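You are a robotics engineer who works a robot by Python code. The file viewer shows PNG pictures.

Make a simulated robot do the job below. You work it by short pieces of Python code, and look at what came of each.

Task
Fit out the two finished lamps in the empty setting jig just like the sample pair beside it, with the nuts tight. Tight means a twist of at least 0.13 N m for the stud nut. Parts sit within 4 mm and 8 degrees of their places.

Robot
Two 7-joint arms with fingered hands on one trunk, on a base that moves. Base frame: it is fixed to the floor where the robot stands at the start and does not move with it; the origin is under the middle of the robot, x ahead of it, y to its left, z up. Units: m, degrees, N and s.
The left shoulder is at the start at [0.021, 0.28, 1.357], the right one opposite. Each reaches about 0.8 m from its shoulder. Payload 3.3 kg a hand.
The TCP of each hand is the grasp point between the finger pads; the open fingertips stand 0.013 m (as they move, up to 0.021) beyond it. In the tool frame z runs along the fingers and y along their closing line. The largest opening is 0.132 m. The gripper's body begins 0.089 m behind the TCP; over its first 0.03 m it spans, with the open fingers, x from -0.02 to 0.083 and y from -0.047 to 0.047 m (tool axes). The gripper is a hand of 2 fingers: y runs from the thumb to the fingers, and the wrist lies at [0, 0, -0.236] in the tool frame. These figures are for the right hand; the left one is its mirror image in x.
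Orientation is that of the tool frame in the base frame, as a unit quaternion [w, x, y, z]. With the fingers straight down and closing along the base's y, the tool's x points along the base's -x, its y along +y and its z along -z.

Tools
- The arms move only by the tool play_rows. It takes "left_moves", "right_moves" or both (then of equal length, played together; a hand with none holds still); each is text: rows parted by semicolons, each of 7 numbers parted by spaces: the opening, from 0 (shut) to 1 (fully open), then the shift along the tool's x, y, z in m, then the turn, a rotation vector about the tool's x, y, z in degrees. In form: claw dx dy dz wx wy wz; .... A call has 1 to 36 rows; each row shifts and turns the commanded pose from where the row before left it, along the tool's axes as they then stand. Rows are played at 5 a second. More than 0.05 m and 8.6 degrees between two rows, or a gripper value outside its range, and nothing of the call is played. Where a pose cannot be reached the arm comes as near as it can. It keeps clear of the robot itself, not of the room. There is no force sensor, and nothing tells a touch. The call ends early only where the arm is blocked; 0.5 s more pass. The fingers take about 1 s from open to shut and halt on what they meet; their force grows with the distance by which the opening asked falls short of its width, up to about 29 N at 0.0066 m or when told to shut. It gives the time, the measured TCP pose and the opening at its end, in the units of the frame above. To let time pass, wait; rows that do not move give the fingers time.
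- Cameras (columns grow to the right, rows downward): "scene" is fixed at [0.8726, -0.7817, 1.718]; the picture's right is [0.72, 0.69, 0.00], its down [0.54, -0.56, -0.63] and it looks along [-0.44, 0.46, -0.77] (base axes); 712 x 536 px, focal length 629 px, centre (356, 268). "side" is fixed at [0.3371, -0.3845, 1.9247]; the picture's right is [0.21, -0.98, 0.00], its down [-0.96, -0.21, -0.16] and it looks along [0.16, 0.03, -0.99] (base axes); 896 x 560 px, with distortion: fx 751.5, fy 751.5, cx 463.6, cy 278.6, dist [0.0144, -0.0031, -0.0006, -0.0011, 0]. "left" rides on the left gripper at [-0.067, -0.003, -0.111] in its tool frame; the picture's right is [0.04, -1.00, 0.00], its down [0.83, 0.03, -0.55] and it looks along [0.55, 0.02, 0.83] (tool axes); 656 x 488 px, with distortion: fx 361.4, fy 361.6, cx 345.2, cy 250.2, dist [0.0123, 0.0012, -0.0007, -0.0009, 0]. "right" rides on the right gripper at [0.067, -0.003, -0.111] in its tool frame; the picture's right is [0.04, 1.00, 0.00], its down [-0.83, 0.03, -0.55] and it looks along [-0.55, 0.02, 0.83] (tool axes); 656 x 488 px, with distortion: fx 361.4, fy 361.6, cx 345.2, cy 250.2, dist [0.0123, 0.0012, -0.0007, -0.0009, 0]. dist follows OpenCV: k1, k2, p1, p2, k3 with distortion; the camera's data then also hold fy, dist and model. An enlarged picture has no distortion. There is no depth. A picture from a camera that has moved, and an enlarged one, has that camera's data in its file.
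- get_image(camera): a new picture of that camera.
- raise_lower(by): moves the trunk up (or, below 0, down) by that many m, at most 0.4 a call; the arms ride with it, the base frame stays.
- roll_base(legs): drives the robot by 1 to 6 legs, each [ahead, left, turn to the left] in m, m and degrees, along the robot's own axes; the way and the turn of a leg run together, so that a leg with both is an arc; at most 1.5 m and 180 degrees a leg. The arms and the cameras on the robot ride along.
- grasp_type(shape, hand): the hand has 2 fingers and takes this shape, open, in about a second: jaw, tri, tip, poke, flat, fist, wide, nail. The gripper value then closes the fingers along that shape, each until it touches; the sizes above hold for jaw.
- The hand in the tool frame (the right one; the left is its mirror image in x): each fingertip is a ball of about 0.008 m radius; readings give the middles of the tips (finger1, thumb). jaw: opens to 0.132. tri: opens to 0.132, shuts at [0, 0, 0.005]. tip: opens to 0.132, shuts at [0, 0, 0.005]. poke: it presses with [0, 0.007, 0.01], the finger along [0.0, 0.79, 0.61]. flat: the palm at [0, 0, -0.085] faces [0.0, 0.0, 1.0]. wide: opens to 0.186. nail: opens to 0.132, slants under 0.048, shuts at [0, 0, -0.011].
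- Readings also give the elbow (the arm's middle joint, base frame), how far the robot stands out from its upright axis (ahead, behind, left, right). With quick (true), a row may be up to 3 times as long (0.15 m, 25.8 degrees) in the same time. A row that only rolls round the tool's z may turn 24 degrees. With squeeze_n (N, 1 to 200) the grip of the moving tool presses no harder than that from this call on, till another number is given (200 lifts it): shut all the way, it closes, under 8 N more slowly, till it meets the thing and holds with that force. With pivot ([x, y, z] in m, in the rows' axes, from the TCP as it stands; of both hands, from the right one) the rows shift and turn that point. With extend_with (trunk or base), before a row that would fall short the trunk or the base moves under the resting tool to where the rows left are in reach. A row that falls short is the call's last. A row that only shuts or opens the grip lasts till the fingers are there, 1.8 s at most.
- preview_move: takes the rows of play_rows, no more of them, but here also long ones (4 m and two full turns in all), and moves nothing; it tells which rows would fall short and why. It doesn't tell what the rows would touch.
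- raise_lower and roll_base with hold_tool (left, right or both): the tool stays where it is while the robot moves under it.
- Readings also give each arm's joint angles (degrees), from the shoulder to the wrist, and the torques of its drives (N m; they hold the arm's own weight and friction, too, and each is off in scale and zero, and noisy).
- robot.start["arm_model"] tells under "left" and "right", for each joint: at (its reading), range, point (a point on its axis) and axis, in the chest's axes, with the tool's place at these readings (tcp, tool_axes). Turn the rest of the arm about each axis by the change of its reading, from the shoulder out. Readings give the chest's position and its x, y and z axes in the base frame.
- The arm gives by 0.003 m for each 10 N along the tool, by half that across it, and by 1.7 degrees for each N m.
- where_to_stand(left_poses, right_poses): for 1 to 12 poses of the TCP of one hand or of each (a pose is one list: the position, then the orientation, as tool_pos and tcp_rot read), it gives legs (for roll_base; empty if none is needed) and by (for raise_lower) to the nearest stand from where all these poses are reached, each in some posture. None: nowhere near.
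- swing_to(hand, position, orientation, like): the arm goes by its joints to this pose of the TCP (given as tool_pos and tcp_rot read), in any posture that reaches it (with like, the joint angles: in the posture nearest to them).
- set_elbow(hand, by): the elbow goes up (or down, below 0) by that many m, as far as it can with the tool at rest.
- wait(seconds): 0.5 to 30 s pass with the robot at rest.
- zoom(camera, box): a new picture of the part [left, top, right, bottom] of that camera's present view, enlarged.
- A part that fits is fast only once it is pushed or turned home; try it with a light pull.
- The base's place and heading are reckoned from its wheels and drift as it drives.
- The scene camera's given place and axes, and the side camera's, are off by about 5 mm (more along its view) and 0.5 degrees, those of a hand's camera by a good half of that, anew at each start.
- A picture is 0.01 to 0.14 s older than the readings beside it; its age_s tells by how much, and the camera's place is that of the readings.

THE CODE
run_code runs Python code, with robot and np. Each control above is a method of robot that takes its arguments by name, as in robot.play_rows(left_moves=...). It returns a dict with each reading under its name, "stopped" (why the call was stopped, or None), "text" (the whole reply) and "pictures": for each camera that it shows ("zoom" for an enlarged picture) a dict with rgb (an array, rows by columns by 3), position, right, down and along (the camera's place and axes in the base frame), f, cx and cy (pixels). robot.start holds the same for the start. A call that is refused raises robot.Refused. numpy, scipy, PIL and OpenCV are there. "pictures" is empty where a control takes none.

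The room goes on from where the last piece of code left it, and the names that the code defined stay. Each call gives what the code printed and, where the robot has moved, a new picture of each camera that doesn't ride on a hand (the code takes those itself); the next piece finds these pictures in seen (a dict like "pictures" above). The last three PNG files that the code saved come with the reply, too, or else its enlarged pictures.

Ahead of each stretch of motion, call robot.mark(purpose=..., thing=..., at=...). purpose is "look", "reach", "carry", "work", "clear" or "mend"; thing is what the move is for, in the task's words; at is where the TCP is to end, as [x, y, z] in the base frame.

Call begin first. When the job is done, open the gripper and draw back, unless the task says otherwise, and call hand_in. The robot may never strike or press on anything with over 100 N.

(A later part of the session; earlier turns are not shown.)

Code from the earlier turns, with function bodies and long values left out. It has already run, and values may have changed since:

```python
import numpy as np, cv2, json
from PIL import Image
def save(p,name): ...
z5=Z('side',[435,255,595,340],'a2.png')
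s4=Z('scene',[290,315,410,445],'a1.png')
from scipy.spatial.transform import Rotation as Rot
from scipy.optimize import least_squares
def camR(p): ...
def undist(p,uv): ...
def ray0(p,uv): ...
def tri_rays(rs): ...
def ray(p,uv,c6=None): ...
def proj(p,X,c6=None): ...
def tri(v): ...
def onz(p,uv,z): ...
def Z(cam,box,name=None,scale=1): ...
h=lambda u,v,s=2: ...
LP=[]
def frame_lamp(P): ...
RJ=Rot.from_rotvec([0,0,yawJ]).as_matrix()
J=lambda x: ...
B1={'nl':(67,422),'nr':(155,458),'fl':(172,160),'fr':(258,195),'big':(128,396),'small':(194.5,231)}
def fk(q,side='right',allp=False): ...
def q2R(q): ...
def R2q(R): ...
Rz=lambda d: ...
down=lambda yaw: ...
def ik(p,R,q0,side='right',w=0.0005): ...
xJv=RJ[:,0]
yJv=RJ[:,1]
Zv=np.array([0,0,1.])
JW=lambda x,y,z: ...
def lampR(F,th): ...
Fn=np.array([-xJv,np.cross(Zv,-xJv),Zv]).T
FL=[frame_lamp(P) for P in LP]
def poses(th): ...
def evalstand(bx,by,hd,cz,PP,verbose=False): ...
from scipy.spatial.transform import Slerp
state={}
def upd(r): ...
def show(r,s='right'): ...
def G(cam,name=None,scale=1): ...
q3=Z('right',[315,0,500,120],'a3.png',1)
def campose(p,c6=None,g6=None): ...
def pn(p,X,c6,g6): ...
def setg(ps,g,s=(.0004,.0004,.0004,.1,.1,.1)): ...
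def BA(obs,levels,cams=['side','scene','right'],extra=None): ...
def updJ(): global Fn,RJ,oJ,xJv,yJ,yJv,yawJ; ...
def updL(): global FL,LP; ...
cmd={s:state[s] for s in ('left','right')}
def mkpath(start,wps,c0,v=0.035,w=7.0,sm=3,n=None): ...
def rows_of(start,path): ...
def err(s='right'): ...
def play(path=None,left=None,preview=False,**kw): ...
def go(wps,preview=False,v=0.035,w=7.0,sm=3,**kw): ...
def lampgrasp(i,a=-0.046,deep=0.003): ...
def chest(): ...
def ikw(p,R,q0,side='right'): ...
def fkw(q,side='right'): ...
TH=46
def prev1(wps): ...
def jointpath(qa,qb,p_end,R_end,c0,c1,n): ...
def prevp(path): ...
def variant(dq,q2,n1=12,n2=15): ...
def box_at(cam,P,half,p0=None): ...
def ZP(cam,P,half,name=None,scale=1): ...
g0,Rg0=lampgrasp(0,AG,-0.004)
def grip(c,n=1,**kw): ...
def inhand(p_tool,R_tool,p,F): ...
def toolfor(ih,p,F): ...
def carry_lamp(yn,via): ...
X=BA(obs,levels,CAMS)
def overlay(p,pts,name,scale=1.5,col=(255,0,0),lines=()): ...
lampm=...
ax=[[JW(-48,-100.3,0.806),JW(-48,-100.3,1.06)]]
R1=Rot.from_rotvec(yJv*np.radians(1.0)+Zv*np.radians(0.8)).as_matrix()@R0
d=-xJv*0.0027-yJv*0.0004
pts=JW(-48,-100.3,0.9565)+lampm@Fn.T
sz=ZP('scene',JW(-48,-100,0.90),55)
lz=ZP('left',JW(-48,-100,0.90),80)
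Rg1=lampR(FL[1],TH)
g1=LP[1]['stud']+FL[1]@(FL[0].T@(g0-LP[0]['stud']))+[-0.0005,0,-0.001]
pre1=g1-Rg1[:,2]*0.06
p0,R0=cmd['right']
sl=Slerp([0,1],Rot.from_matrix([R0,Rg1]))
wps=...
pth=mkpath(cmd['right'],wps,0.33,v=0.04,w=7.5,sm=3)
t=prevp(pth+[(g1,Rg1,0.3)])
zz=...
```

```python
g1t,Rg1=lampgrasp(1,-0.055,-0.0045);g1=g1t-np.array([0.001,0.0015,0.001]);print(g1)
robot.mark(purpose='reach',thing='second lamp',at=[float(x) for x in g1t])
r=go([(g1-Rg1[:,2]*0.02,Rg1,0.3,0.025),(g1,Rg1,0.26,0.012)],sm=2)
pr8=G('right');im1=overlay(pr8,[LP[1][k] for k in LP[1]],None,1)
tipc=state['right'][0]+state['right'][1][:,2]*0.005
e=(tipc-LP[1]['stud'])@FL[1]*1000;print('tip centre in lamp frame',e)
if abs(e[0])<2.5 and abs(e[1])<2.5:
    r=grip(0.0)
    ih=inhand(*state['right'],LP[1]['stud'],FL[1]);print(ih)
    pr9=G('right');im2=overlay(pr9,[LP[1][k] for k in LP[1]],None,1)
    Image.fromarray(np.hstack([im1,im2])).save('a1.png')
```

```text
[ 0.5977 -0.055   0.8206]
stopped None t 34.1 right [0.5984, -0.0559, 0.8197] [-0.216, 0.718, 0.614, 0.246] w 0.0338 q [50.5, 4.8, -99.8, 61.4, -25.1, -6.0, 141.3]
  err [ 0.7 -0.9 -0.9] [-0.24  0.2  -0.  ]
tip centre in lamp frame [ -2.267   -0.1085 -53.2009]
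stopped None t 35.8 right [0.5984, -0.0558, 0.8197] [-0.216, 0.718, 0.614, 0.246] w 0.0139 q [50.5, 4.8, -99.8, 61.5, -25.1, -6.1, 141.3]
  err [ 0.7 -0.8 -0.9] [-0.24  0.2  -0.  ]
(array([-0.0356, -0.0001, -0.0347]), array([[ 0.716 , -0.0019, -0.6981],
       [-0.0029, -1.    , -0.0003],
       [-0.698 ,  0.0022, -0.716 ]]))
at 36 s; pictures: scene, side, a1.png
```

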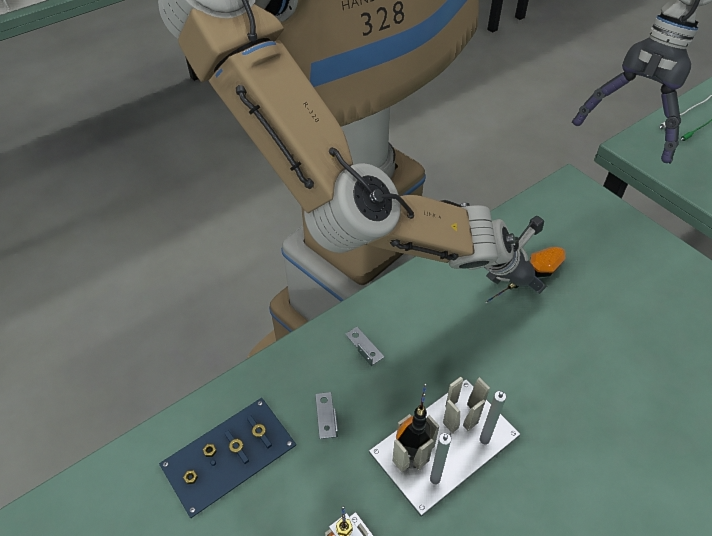

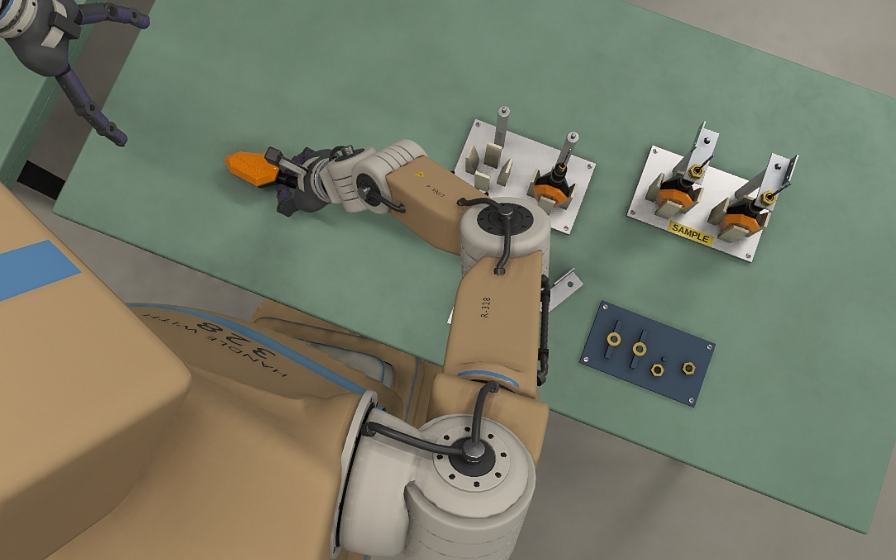

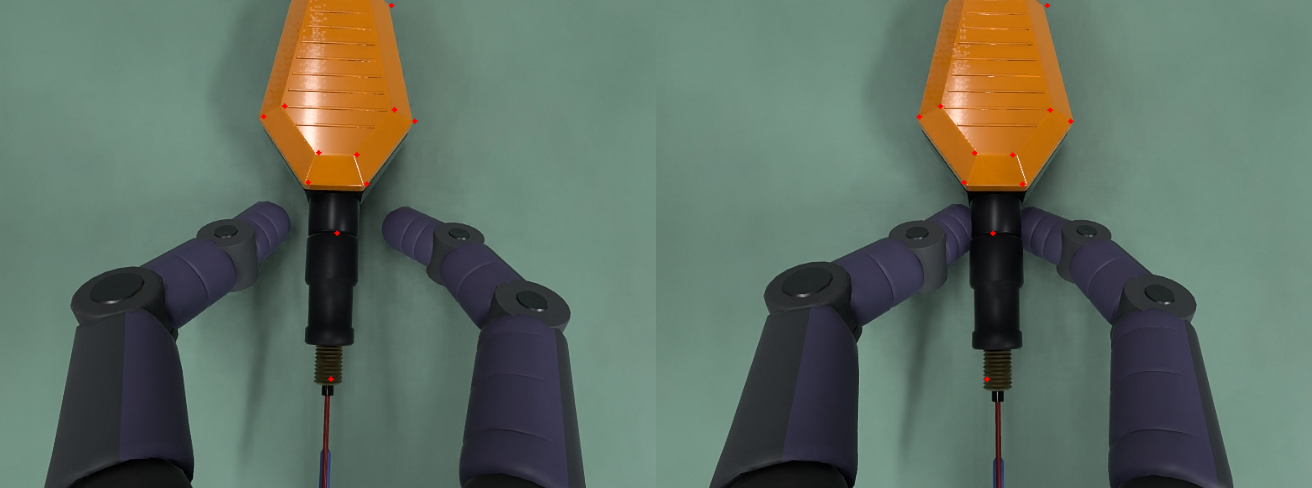

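```python
p0,R0=cmd['right']
ph,Rh=toolfor(ih,JW(-48,0,1.046),Fn)
sl=Slerp([0,1],Rot.from_matrix([R0,Rh]))
wps=[(p0+[0,-0.01,0.05],R0,0,0.022),(np.array([0.595,-0.16,0.955]),sl(0.3).as_matrix(),0),(np.array([0.61,-0.27,1.0]),sl(0.75).as_matrix(),0),(ph-xJv*0.025+[0,0,0.008],Rh,0),(ph,Rh,0,0.015)]
pth=mkpath(cmd['right'],wps,0,v=0.035,w=7,sm=4)
for p,R,c in pth[::2]: print(p,'head tip',p+R@(ih[0]-ih[1][:,2]*0.151),'wire',p+R@(ih[0]+ih[1][:,2]*0.066))
t=prevp(pth+[(*toolfor(ih,JW(-48,0,0.956),Fn),0)]);print(len(pth),t)
def views(P,pts,ax,hs=(55,80,60)):
    global sz,lz,zz
    sz=ZP('scene',P,hs[0]);overlay(sz,pts,'a1.png',1.5,lines=ax)
    lz=ZP('left',P,hs[1]);overlay(lz,pts,'a2.png',1.5,lines=ax)
    zz=ZP('side',P,hs[2]);overlay(zz,pts,'a3.png',1.0,lines=ax)
if t.startswith('every'):
    robot.mark(purpose='carry',thing='second lamp to the left nest',at=[float(x) for x in JW(-48,0,0.906)])
    r=play(pth)
    ax=[[JW(-48,0,0.806),JW(-48,0,1.12)]];pts=JW(-48,0,1.046)+lampm@Fn.T
    views(JW(-48,0,0.98),pts,ax,(65,110,60))
```

```text
[ 0.5977 -0.0557  0.824 ] head tip [0.6128 0.0435 0.81  ] wire [ 0.5801 -0.1693  0.8373]
[ 0.5976 -0.0613  0.8472] head tip [0.6124 0.0379 0.8328] wire [ 0.5805 -0.1749  0.861 ]
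[ 0.5972 -0.0823  0.8836] head tip [0.6061 0.0165 0.8632] wire [ 0.5868 -0.1956  0.9044]
[ 0.5962 -0.117   0.9168] head tip [ 0.5945 -0.0214  0.8834] wire [ 0.5983 -0.2271  0.9525]
[ 0.5959 -0.1524  0.9462] head tip [ 0.5851 -0.0638  0.8984] wire [ 0.609  -0.2549  0.9985]
[ 0.5982 -0.1834  0.9645] head tip [ 0.581  -0.105   0.9029] wire [ 0.619  -0.2744  1.033 ]
[ 0.6021 -0.2118  0.9762] head tip [ 0.5816 -0.1461  0.9018] wire [ 0.6269 -0.2882  1.0595]
[ 0.6059 -0.2401  0.9878] head tip [ 0.5856 -0.1893  0.9025] wire [ 0.631  -0.2996  1.0838]
[ 0.6135 -0.2697  0.9974] head tip [ 0.5966 -0.2349  0.9038] wire [ 0.635  -0.3108  1.1034]
[ 0.631  -0.3027  1.0019] head tip [ 0.6206 -0.2842  0.9028] wire [ 0.6453 -0.3249  1.1145]
[ 0.6539 -0.3332  1.0024] head tip [ 0.6514 -0.3283  0.9013] wire [ 0.6593 -0.3396  1.1178]
[ 0.6747 -0.3472  0.9988] head tip [ 0.6758 -0.3474  0.8976] wire [ 0.6759 -0.3476  1.1146]
[ 0.6827 -0.3486  0.9963] head tip [ 0.6839 -0.3488  0.895 ] wire [ 0.6839 -0.3488  1.112 ]
25 every row is in reach
stopped None t 41.3 right [0.6851, -0.3482, 0.998] [0.373, 0.07, 0.924, -0.03] w 0.0132 q [97.7, 11.7, -134.6, 120.0, -71.3, -53.5, 123.2]
  err [2.4 0.4 1.7] [-0.12  0.31  0.13]
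at 41 s; pictures: scene, side, a1.png, a2.png, a3.png
```

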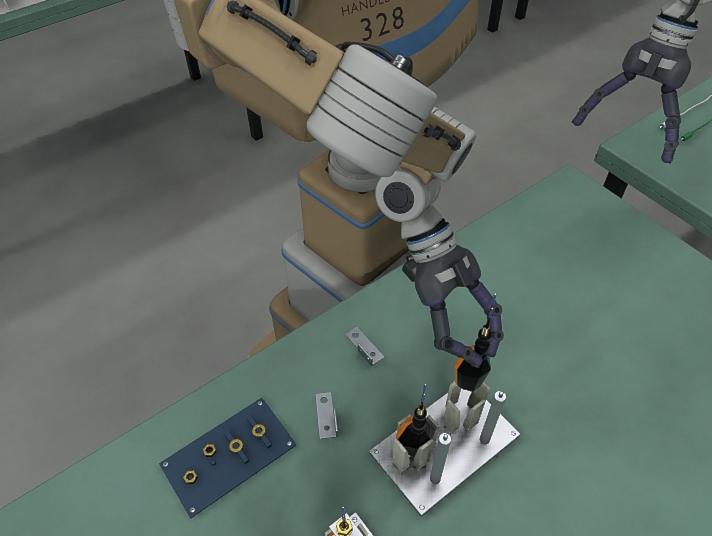

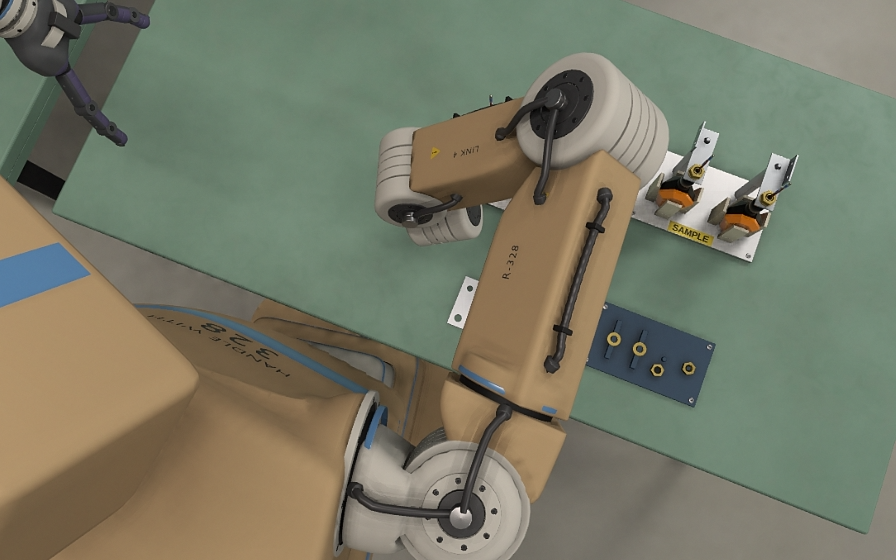

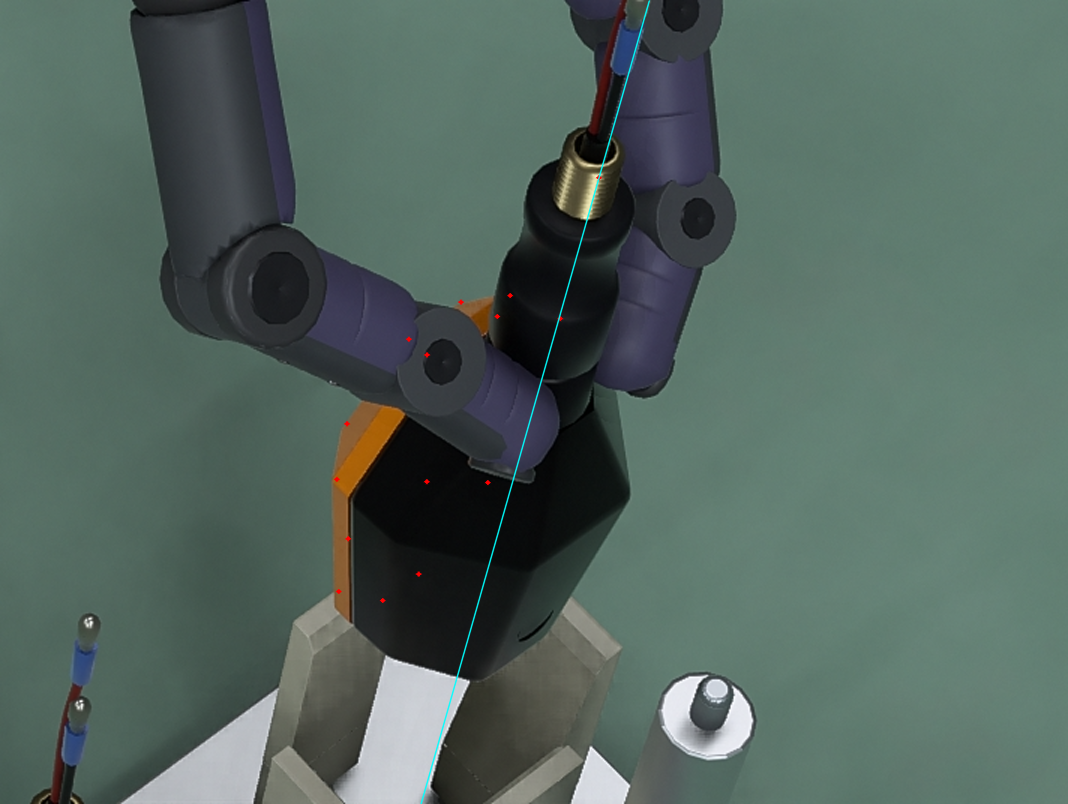

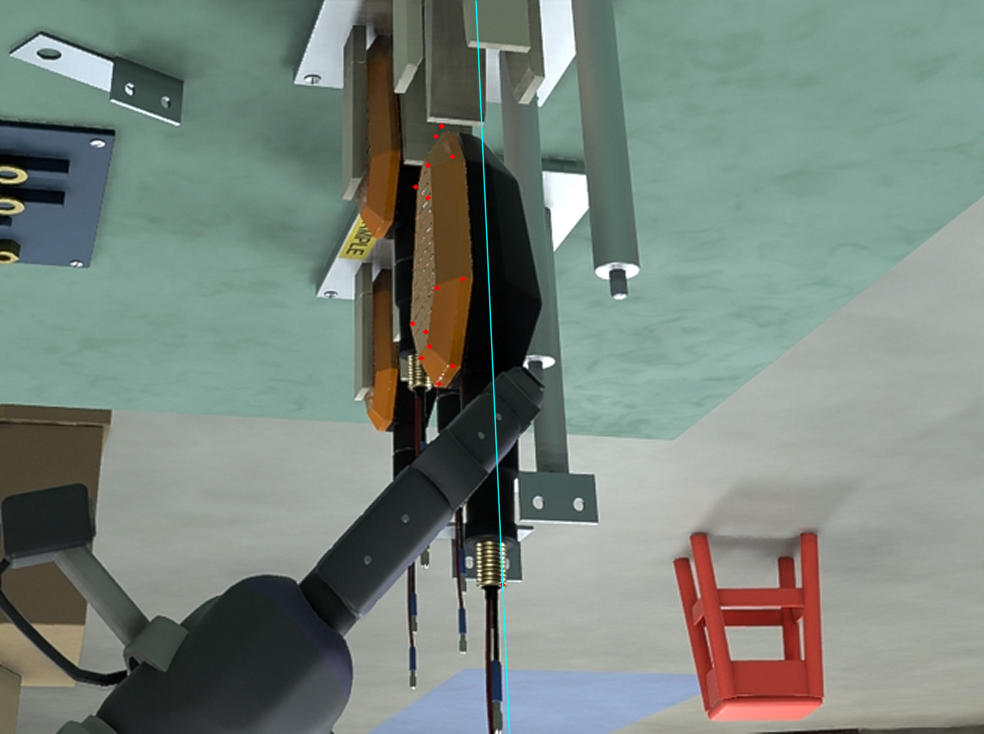

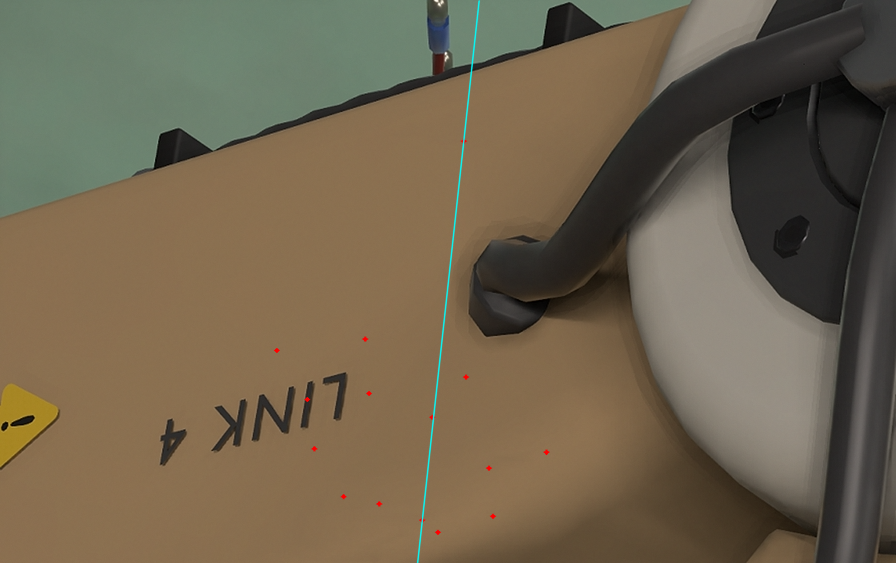

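```python
print('left check',(proj(lz,X['pinL'])+.5)*1.5-.5,(proj(lz,X['jNR'])+.5)*1.5-.5,'seen (619,296),(313,79)')
def fitpose(ob,p0,F0,prior=(0.01,0.1)):
    def res(v):
        F=Rot.from_rotvec(v[3:]).as_matrix()@F0
        return np.concatenate([proj(p,p0+v[:3]+F@m)-uv for p,m,uv in ob]+[v[:3]/prior[0],v[3:]/prior[1]])
    s=least_squares(res,np.zeros(6),x_scale=0.001,loss='soft_l1')
    print('res',np.round(s.fun[:-6],1));v=s.x
    return p0+v[:3],Rot.from_rotvec(v[3:]).as_matrix()@F0
H=lambda u,v:np.array(h(u,v,1.5))
ob=[(sz,lampm[14],H(594,153)),(sz,lampm[6],H(333,480)),(sz,lampm[12],H(335,608)),
(lz,lampm[14],H(491,584)),(lz,lampm[7],H(463,279)),(lz,lampm[3],H(437,290)),(lz,lampm[9],H(450,366)),(lz,lampm[1],H(431,347)),(lz,lampm[11],H(449,133)),(lz,lampm[13],H(458,160))]
ps,Fs=fitpose(ob,JW(-48,0,1.046),Fn)
print('stud',J(ps),'head tip',J(ps-Fs[:,2]*0.15),'rot in jig axes',np.degrees(RJ.T@Rot.from_matrix(Fs@Fn.T).as_rotvec()))
```

```text
left check [621.8657 298.5504] [314.829   80.2279] seen (619,296),(313,79)
res [-0.3 -0.3 -0.1  0.2  0.2  0.1  1.7  1.5  0.4 -0.2  0.3 -1.5  0.5  0.2 -1.7 -0.2 -0.6 -0.4 -0.3  0.4]
stud [ -51.3    2.  1047.1] head tip [-44.5  -4.2 897.4] rot in jig axes [-2.3471 -2.6219 -0.362 ]
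at 41 s; pictures: none, as the robot has not moved
```

```python
p0,R0=cmd['right']
ih=inhand(p0,R0,ps+xJv*0.0007,Fs)
wps=[(*toolfor(ih,JW(-48,0,1.025),Fn),0,0.015),(*toolfor(ih,JW(-48,0,0.975),Fn),0,0.018),(*toolfor(ih,JW(-48,0,0.957),Fn),0,0.007)]
pth=mkpath(cmd['right'],wps,0,sm=2);print(prevp(pth))
r=play(pth)
pts=JW(-48,0,0.9565)+lampm@Fn.T
views(JW(-48,0,0.905),pts,ax,(55,80,60))
```

```text
every row is in reach
stopped None t 43.5 right [0.6931, -0.3492, 0.9122] [0.362, 0.082, 0.929, -0.01] w 0.0 q [78.5, 25.5, -126.9, 105.9, -41.8, -63.1, 80.3]
  err [10.1 -0.7  6. ] [-0.11 -0.73 -0.65]
at 43 s; pictures: scene, side, a1.png, a2.png, a3.png
```

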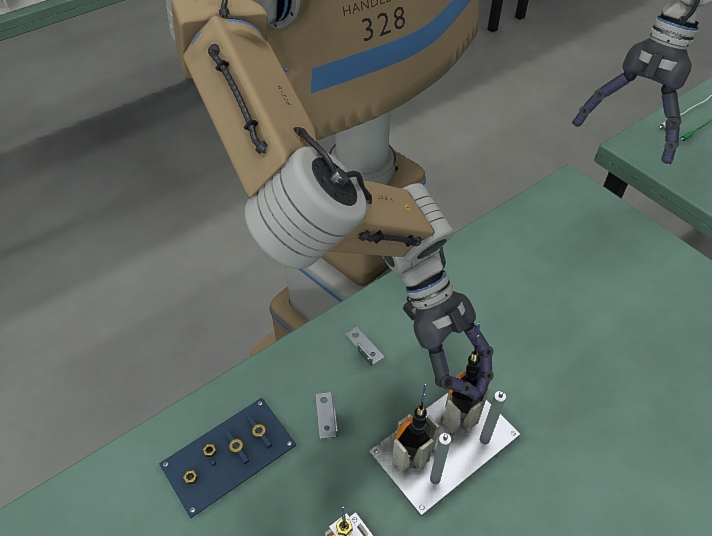

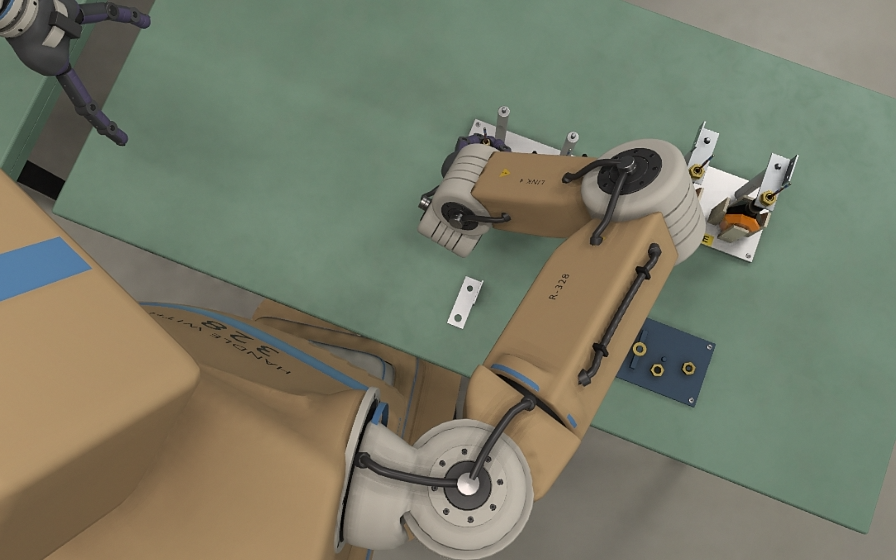

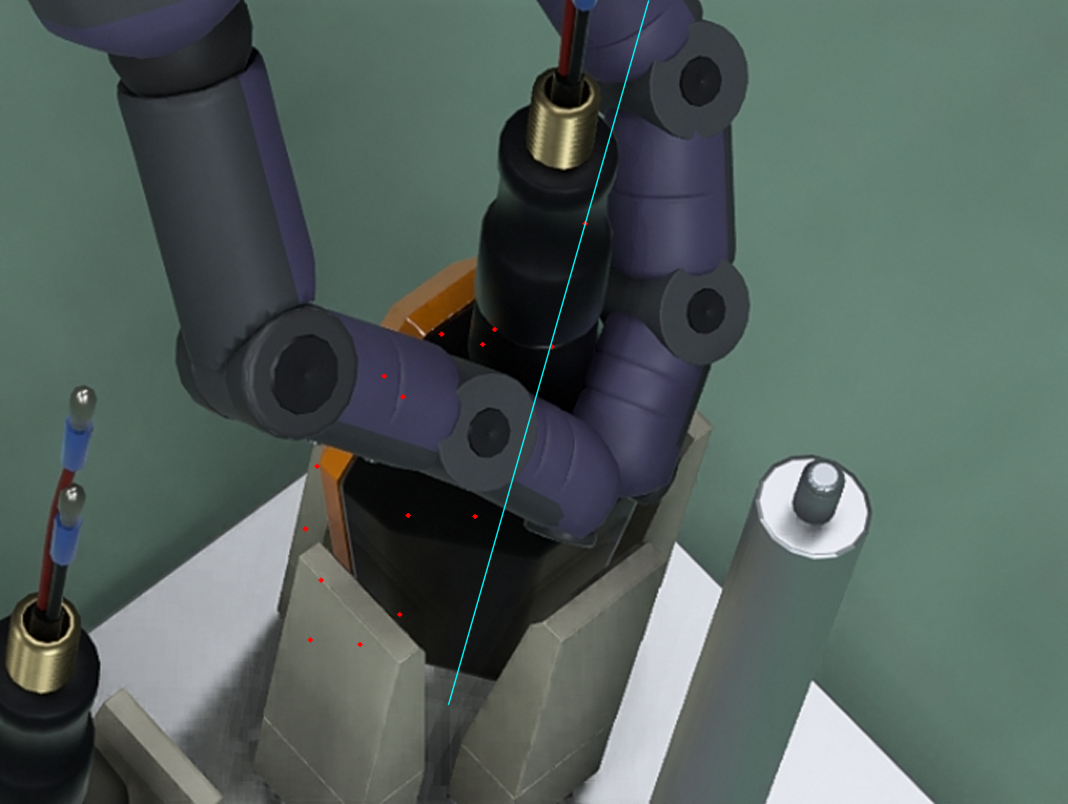

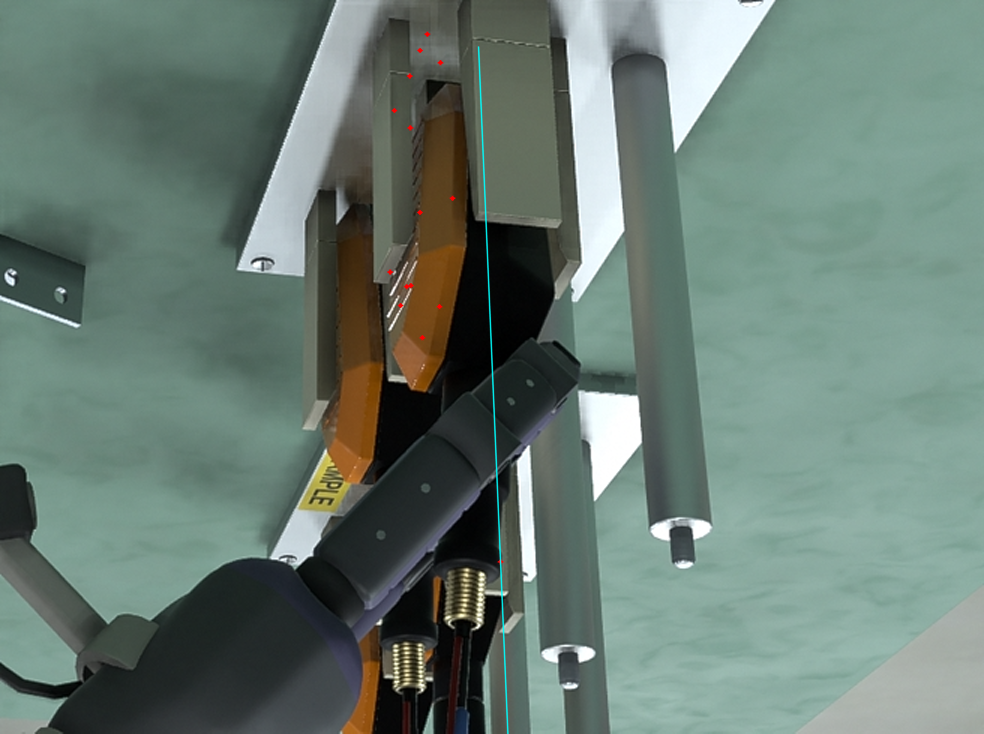

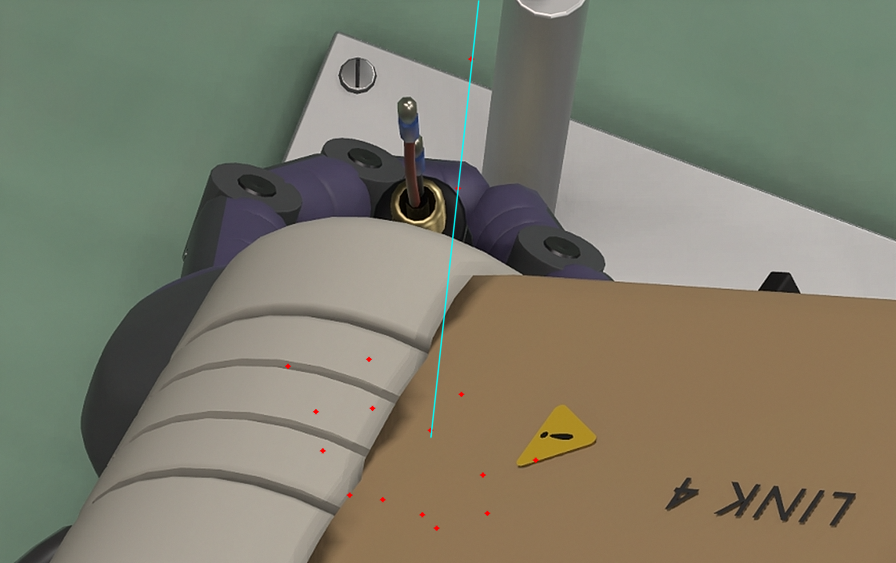

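```python
print(state['r']['right_joint torques'],state['r']['chest position'],state['r']['right_fingertips'])
robot.mark(purpose='mend',thing='second lamp, slipped in the grip',at=[float(x) for x in cmd['right'][0]])
r=grip(0.3)
print(state['r']['right_joint torques'],state['r']['chest position'])
views(JW(-48,0,0.905),pts,ax,(55,80,60))
```

```text
[0.58, -2.47, -1.36, 7.9, -0.65, 3.72, -0.12] [0.2527, -0.1209, 1.3484] [[0.0004, 0.006, 0.0042], [0.0004, -0.0054, 0.0027]]
stopped None t 44.8 right [0.6835, -0.3483, 0.9078] [0.355, 0.076, 0.932, -0.009] w 0.0426 q [78.2, 25.3, -127.3, 106.3, -41.9, -62.8, 80.4]
  err [0.5 0.2 1.6] [-0.18  0.13  0.05]
[12.03, -0.09, 3.65, 1.74, -0.05, -0.59, 0.08] [0.2494, -0.1223, 1.3503]
at 45 s; pictures: scene, side, a1.png, a2.png, a3.png
```

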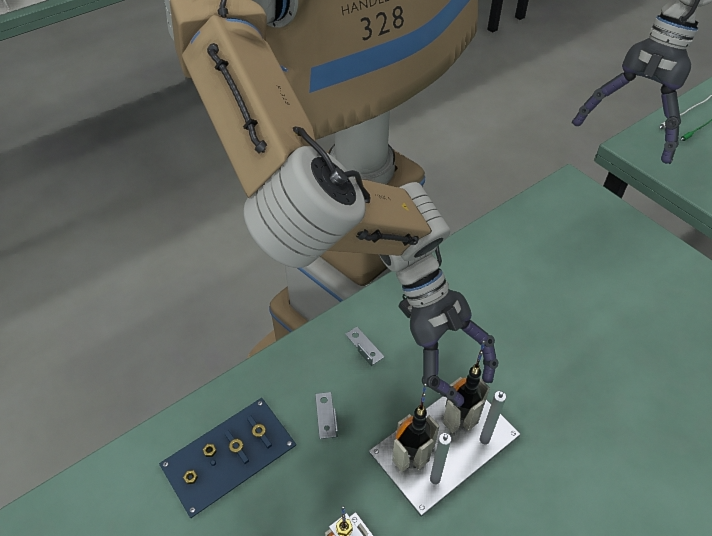

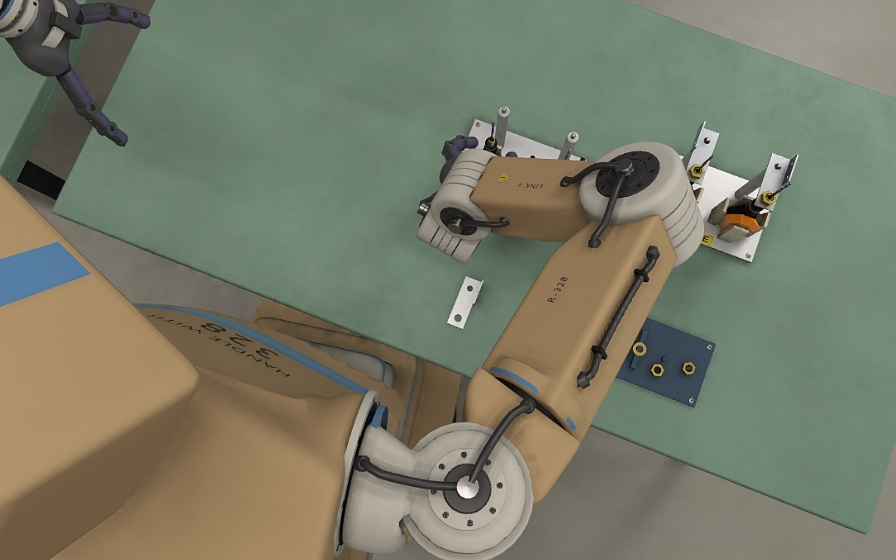

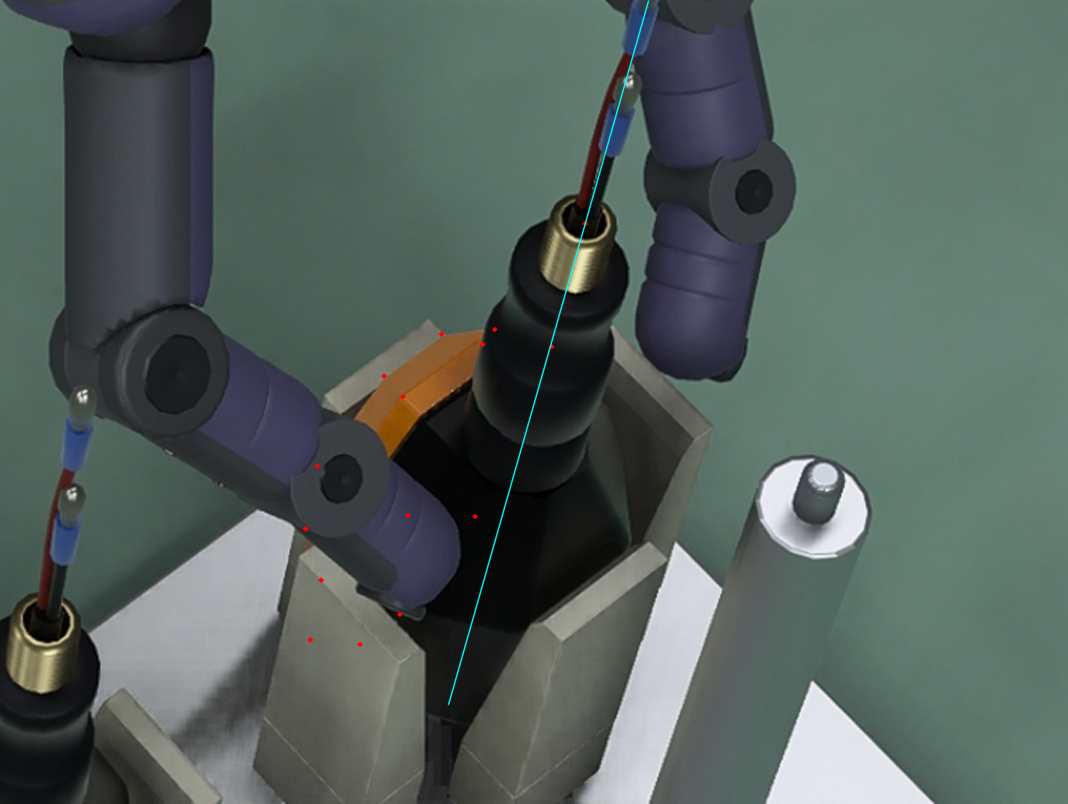

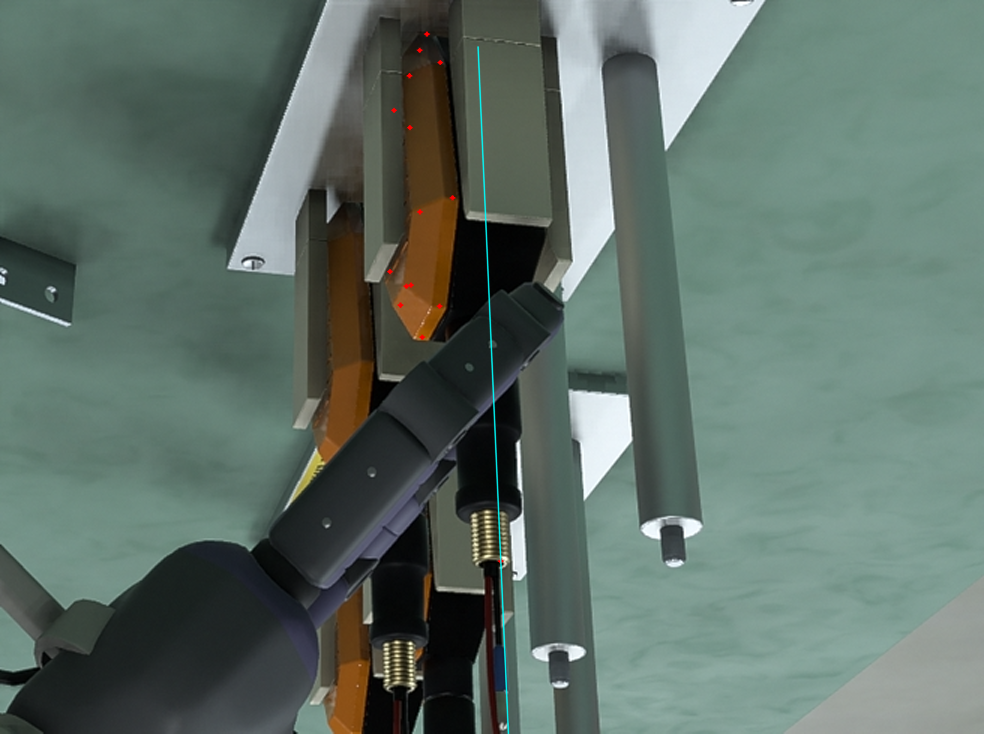

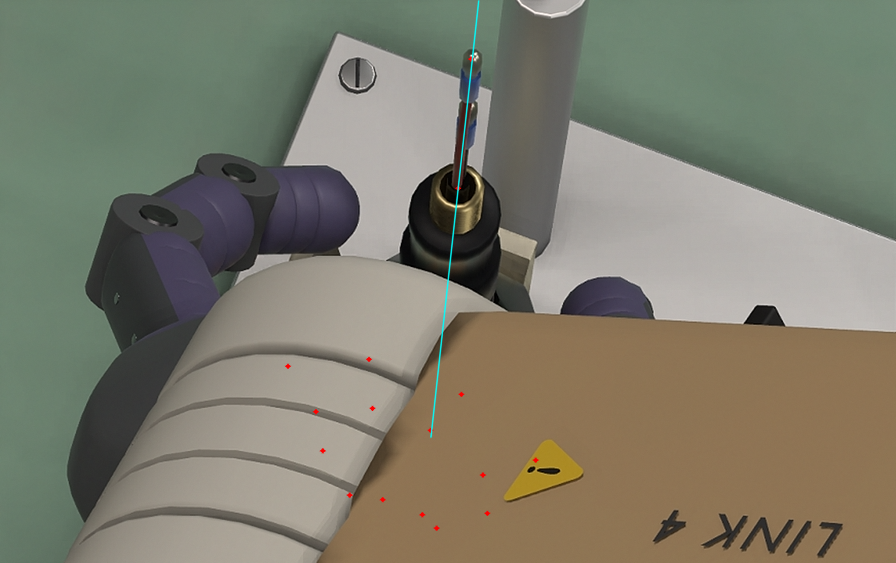

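```python
def bframe(big,small):
    d=small-big;yaw=np.degrees(np.arctan2(d[1],d[0]));return small.copy(),Rz(yaw),yaw
B={1:bframe(X['b1big'],X['b1small']),2:bframe(X['b2big'],X['b2small'])}
for i in B: print(B[i][0],B[i][2],np.linalg.norm(X['b%dbig'%i]-X['b%dsmall'%i]))
zb=B[1][0][2]
inB=lambda i,x:np.round((x-B[i][0])@B[i][1]*1000,1)
for k,v in B1.items(): print(k,inB(1,onz(z5,v,zb)))
for a,b,c in [((271,186),(445,183),(465,285)),((218,319),(387,119),(504,162))]:
    x,e=tri([(z5,a),(s4,b),(q3,c)]);print(inB(1,x),e)
for a in [(262,183),(211,316)]: print(inB(1,onz(z5,a,x[2])))
for a in [(667,203),(672,209),(777,115),(782,121)]: print('b2',inB(2,onz(z5,a,x[2])))
circ=lambda c,r,F=np.eye(3),n=33:[np.array(c)+F@np.array([r*np.cos(t),r*np.sin(t),0]) for t in np.linspace(0,2*np.pi,n)]
def bracket_lines(o,F,sd):
    m=lambda L:[o+F@np.array(q)/1000 for q in L]
    return [m([[-62,-12.5,0],[14,-12.5,0],[14,12.5,0],[-62,12.5,0],[-62,-12.5,0]]),m([[-24,12.5*sd,18.5],[14,12.5*sd,18.5],[14,15*sd,18.5],[-24,15*sd,18.5],[-24,12.5*sd,18.5]]),
      circ(o,0.0045,F),circ(o+F@[-0.048,0,0],0.00575,F)]
bl=bracket_lines(B[1][0],B[1][1],-1)+bracket_lines(B[2][0],B[2][1],1)
overlay(z5,[],'a1.png',1.5,lines=bl);overlay(s4,[],'a2.png',1.5,lines=bl)
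for k in ['w1','w2','n1','n2','tFL']: print(k,X[k])
```

```text
[ 0.5035 -0.361   0.8002] -8.930153885294214 0.048106480699603625
[ 0.5433 -0.5075  0.8002] -38.7653257307666 0.04812280622527784
nl [-60.6  12.6   0. ]
nr [-60.9 -12.8   0. ]
fl [15.7 12.7  0. ]
fr [ 15.4 -12.3   0. ]
big [-48.1   0.    0. ]
small [-0.  -0.1  0. ]
[ 15.9 -15.2  19.3] [np.float64(0.0001595810713172028), np.float64(8.232126034284913e-05), np.float64(0.00022255908393249027)]
[-22.  -15.3  18.7] [np.float64(0.0001654171596955483), np.float64(5.414128769642331e-05), np.float64(0.00021019021231857542)]
[ 15.9 -12.8  18.7]
[-22.1 -13.3  18.7]
b2 [-21.8  15.2  18.6]
b2 [-21.8  13.1  18.6]
b2 [16.2 15.2 18.6]
b2 [16.2 13.2 18.6]
w1 [ 0.4753 -0.5856  0.8113]
w2 [ 0.4692 -0.6253  0.8111]
n1 [ 0.445  -0.6569  0.8096]
n2 [ 0.4575 -0.7015  0.8098]
tFL [ 0.521  -0.5653  0.803 ]
at 45 s; pictures: a1.png, a2.png
```

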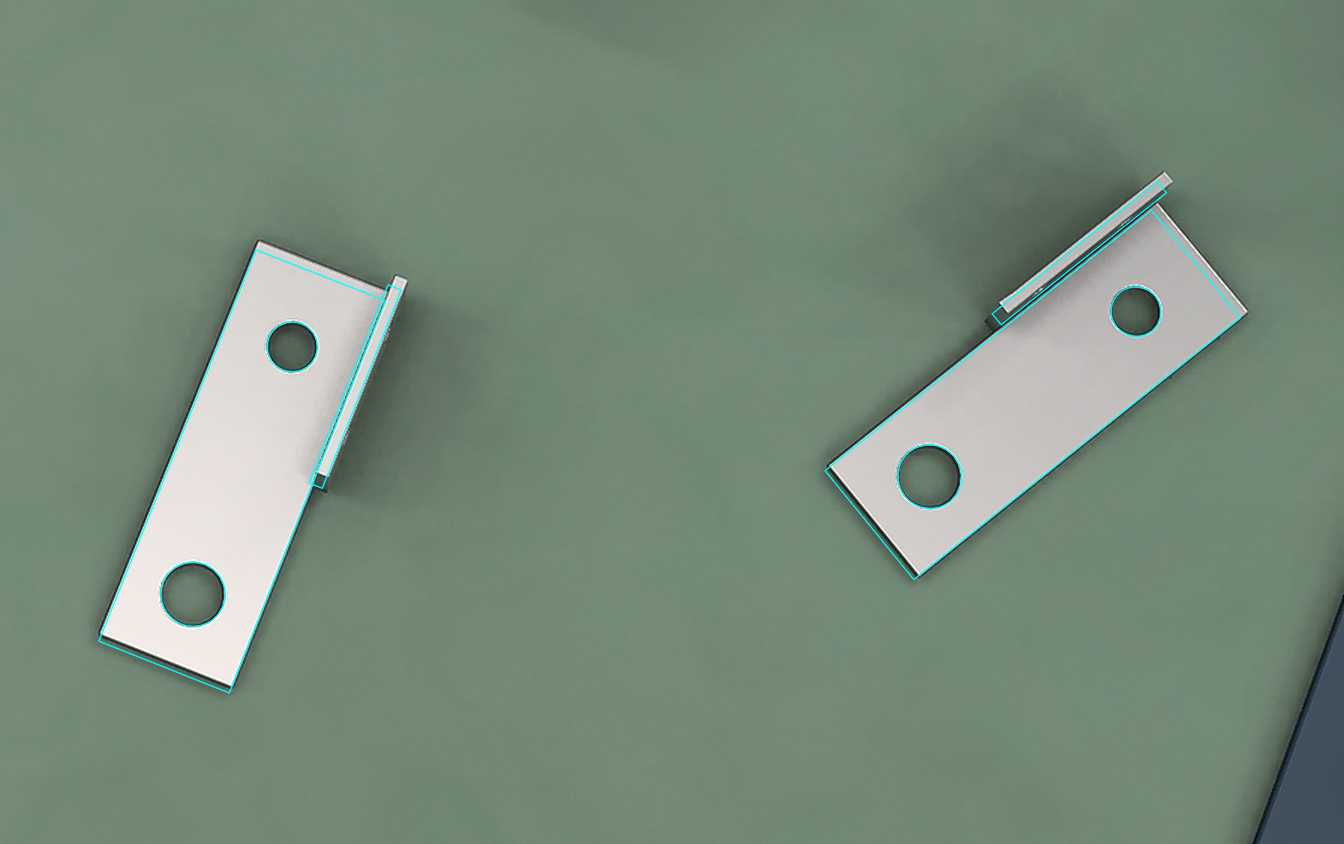

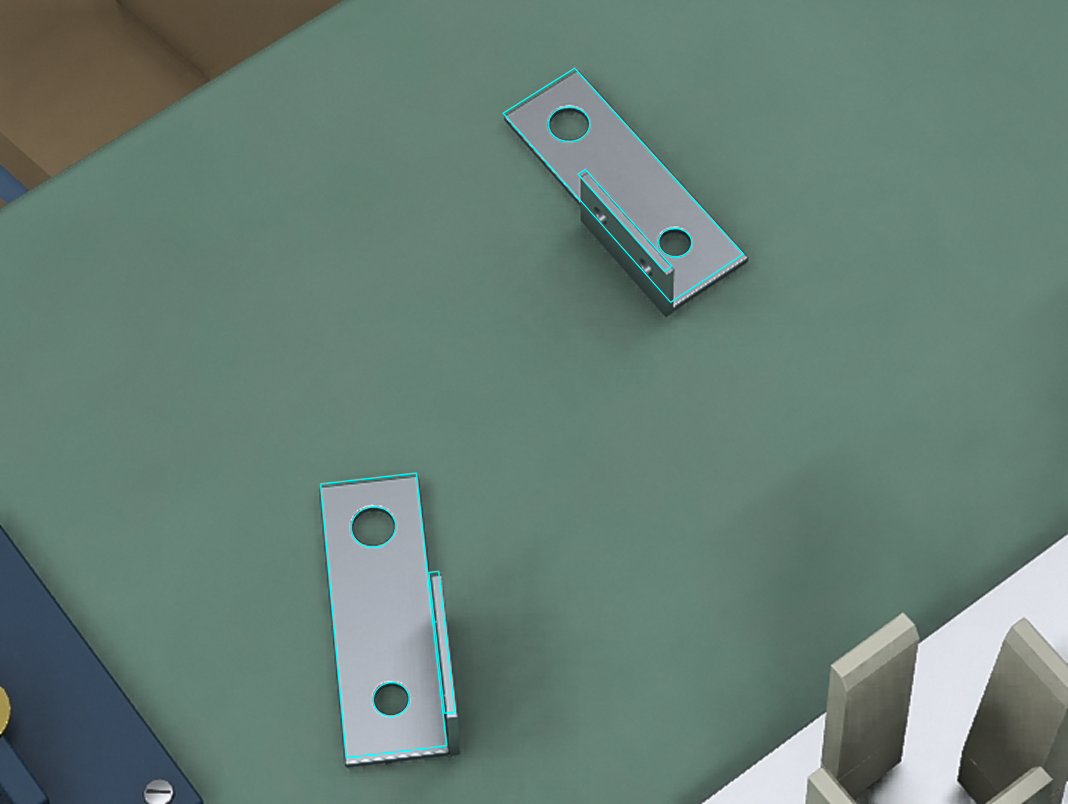

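```python
def bracket_lines(o,F,sd):
    m=lambda L:[o+F@np.array(q)/1000 for q in L]
    return [m([[-60.7,-12.6,0],[15.7,-12.6,0],[15.7,12.6,0],[-60.7,12.6,0],[-60.7,-12.6,0]]),m([[-22,12.7*sd,18.7],[15.8,12.7*sd,18.7],[15.8,15.1*sd,18.7],[-22,15.1*sd,18.7],[-22,12.7*sd,18.7]]),
      circ(o,0.0045,F),circ(o+F@[-0.048,0,0],0.00575,F)]
def bgrasp(i,sd): return B[i][0]+B[i][1]@np.array([-0.014,0.0139*sd,0.017]),down(B[i][2])
gb,Rb=bgrasp(1,-1)
p0,R0=cmd['right'];sl=Slerp([0,1],Rot.from_matrix([R0,Rb]))
wps=[(p0-R0[:,2]*0.06,R0,0.3,0.025),(np.array([0.54,-0.365,0.92]),sl(0.7).as_matrix(),0.22),(gb+[0,0,0.06],Rb,0.18),(gb+[0,0,0.03],Rb,0.16,0.02)]
pth=mkpath(cmd['right'],wps,0.3,v=0.035,w=7.5,sm=3)
t=prevp(pth+[(gb,Rb,0.15)]);print(len(pth),t,gb)
if t.startswith('every'):
    robot.mark(purpose='reach',thing='bracket for the right lamp',at=[float(x) for x in gb])
    r=play(pth)
    pr=G('right');overlay(pr,[],'a1.png',1.5,lines=bracket_lines(B[1][0],B[1][1],-1))
    ft=[state['right'][0]+state['right'][1]@np.array(f) for f in r['right_fingertips']];print(ft)
    sz=ZP('scene',gb+[0,0,0.02],55);overlay(sz,ft,'a2.png',1.5)
    lz=ZP('left',gb+[0,0,0.02],55);overlay(lz,ft+[X['b1big']],'a3.png',1.5)
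```

```text
13 every row is in reach [ 0.4876 -0.3726  0.8172]
stopped None t 47.6 right [0.4892, -0.3721, 0.8485] [-0.002, 0.078, 0.997, -0.001] w 0.0201 q [70.2, 36.3, -118.1, 113.6, -58.1, -30.1, 82.3]
  err [1.6 0.5 1.3] [-0.1   0.24 -0.02]
[array([ 0.4921, -0.3544,  0.8431]), array([ 0.486 , -0.3915,  0.8427])]
at 48 s; pictures: scene, side, a1.png, a2.png, a3.png
```

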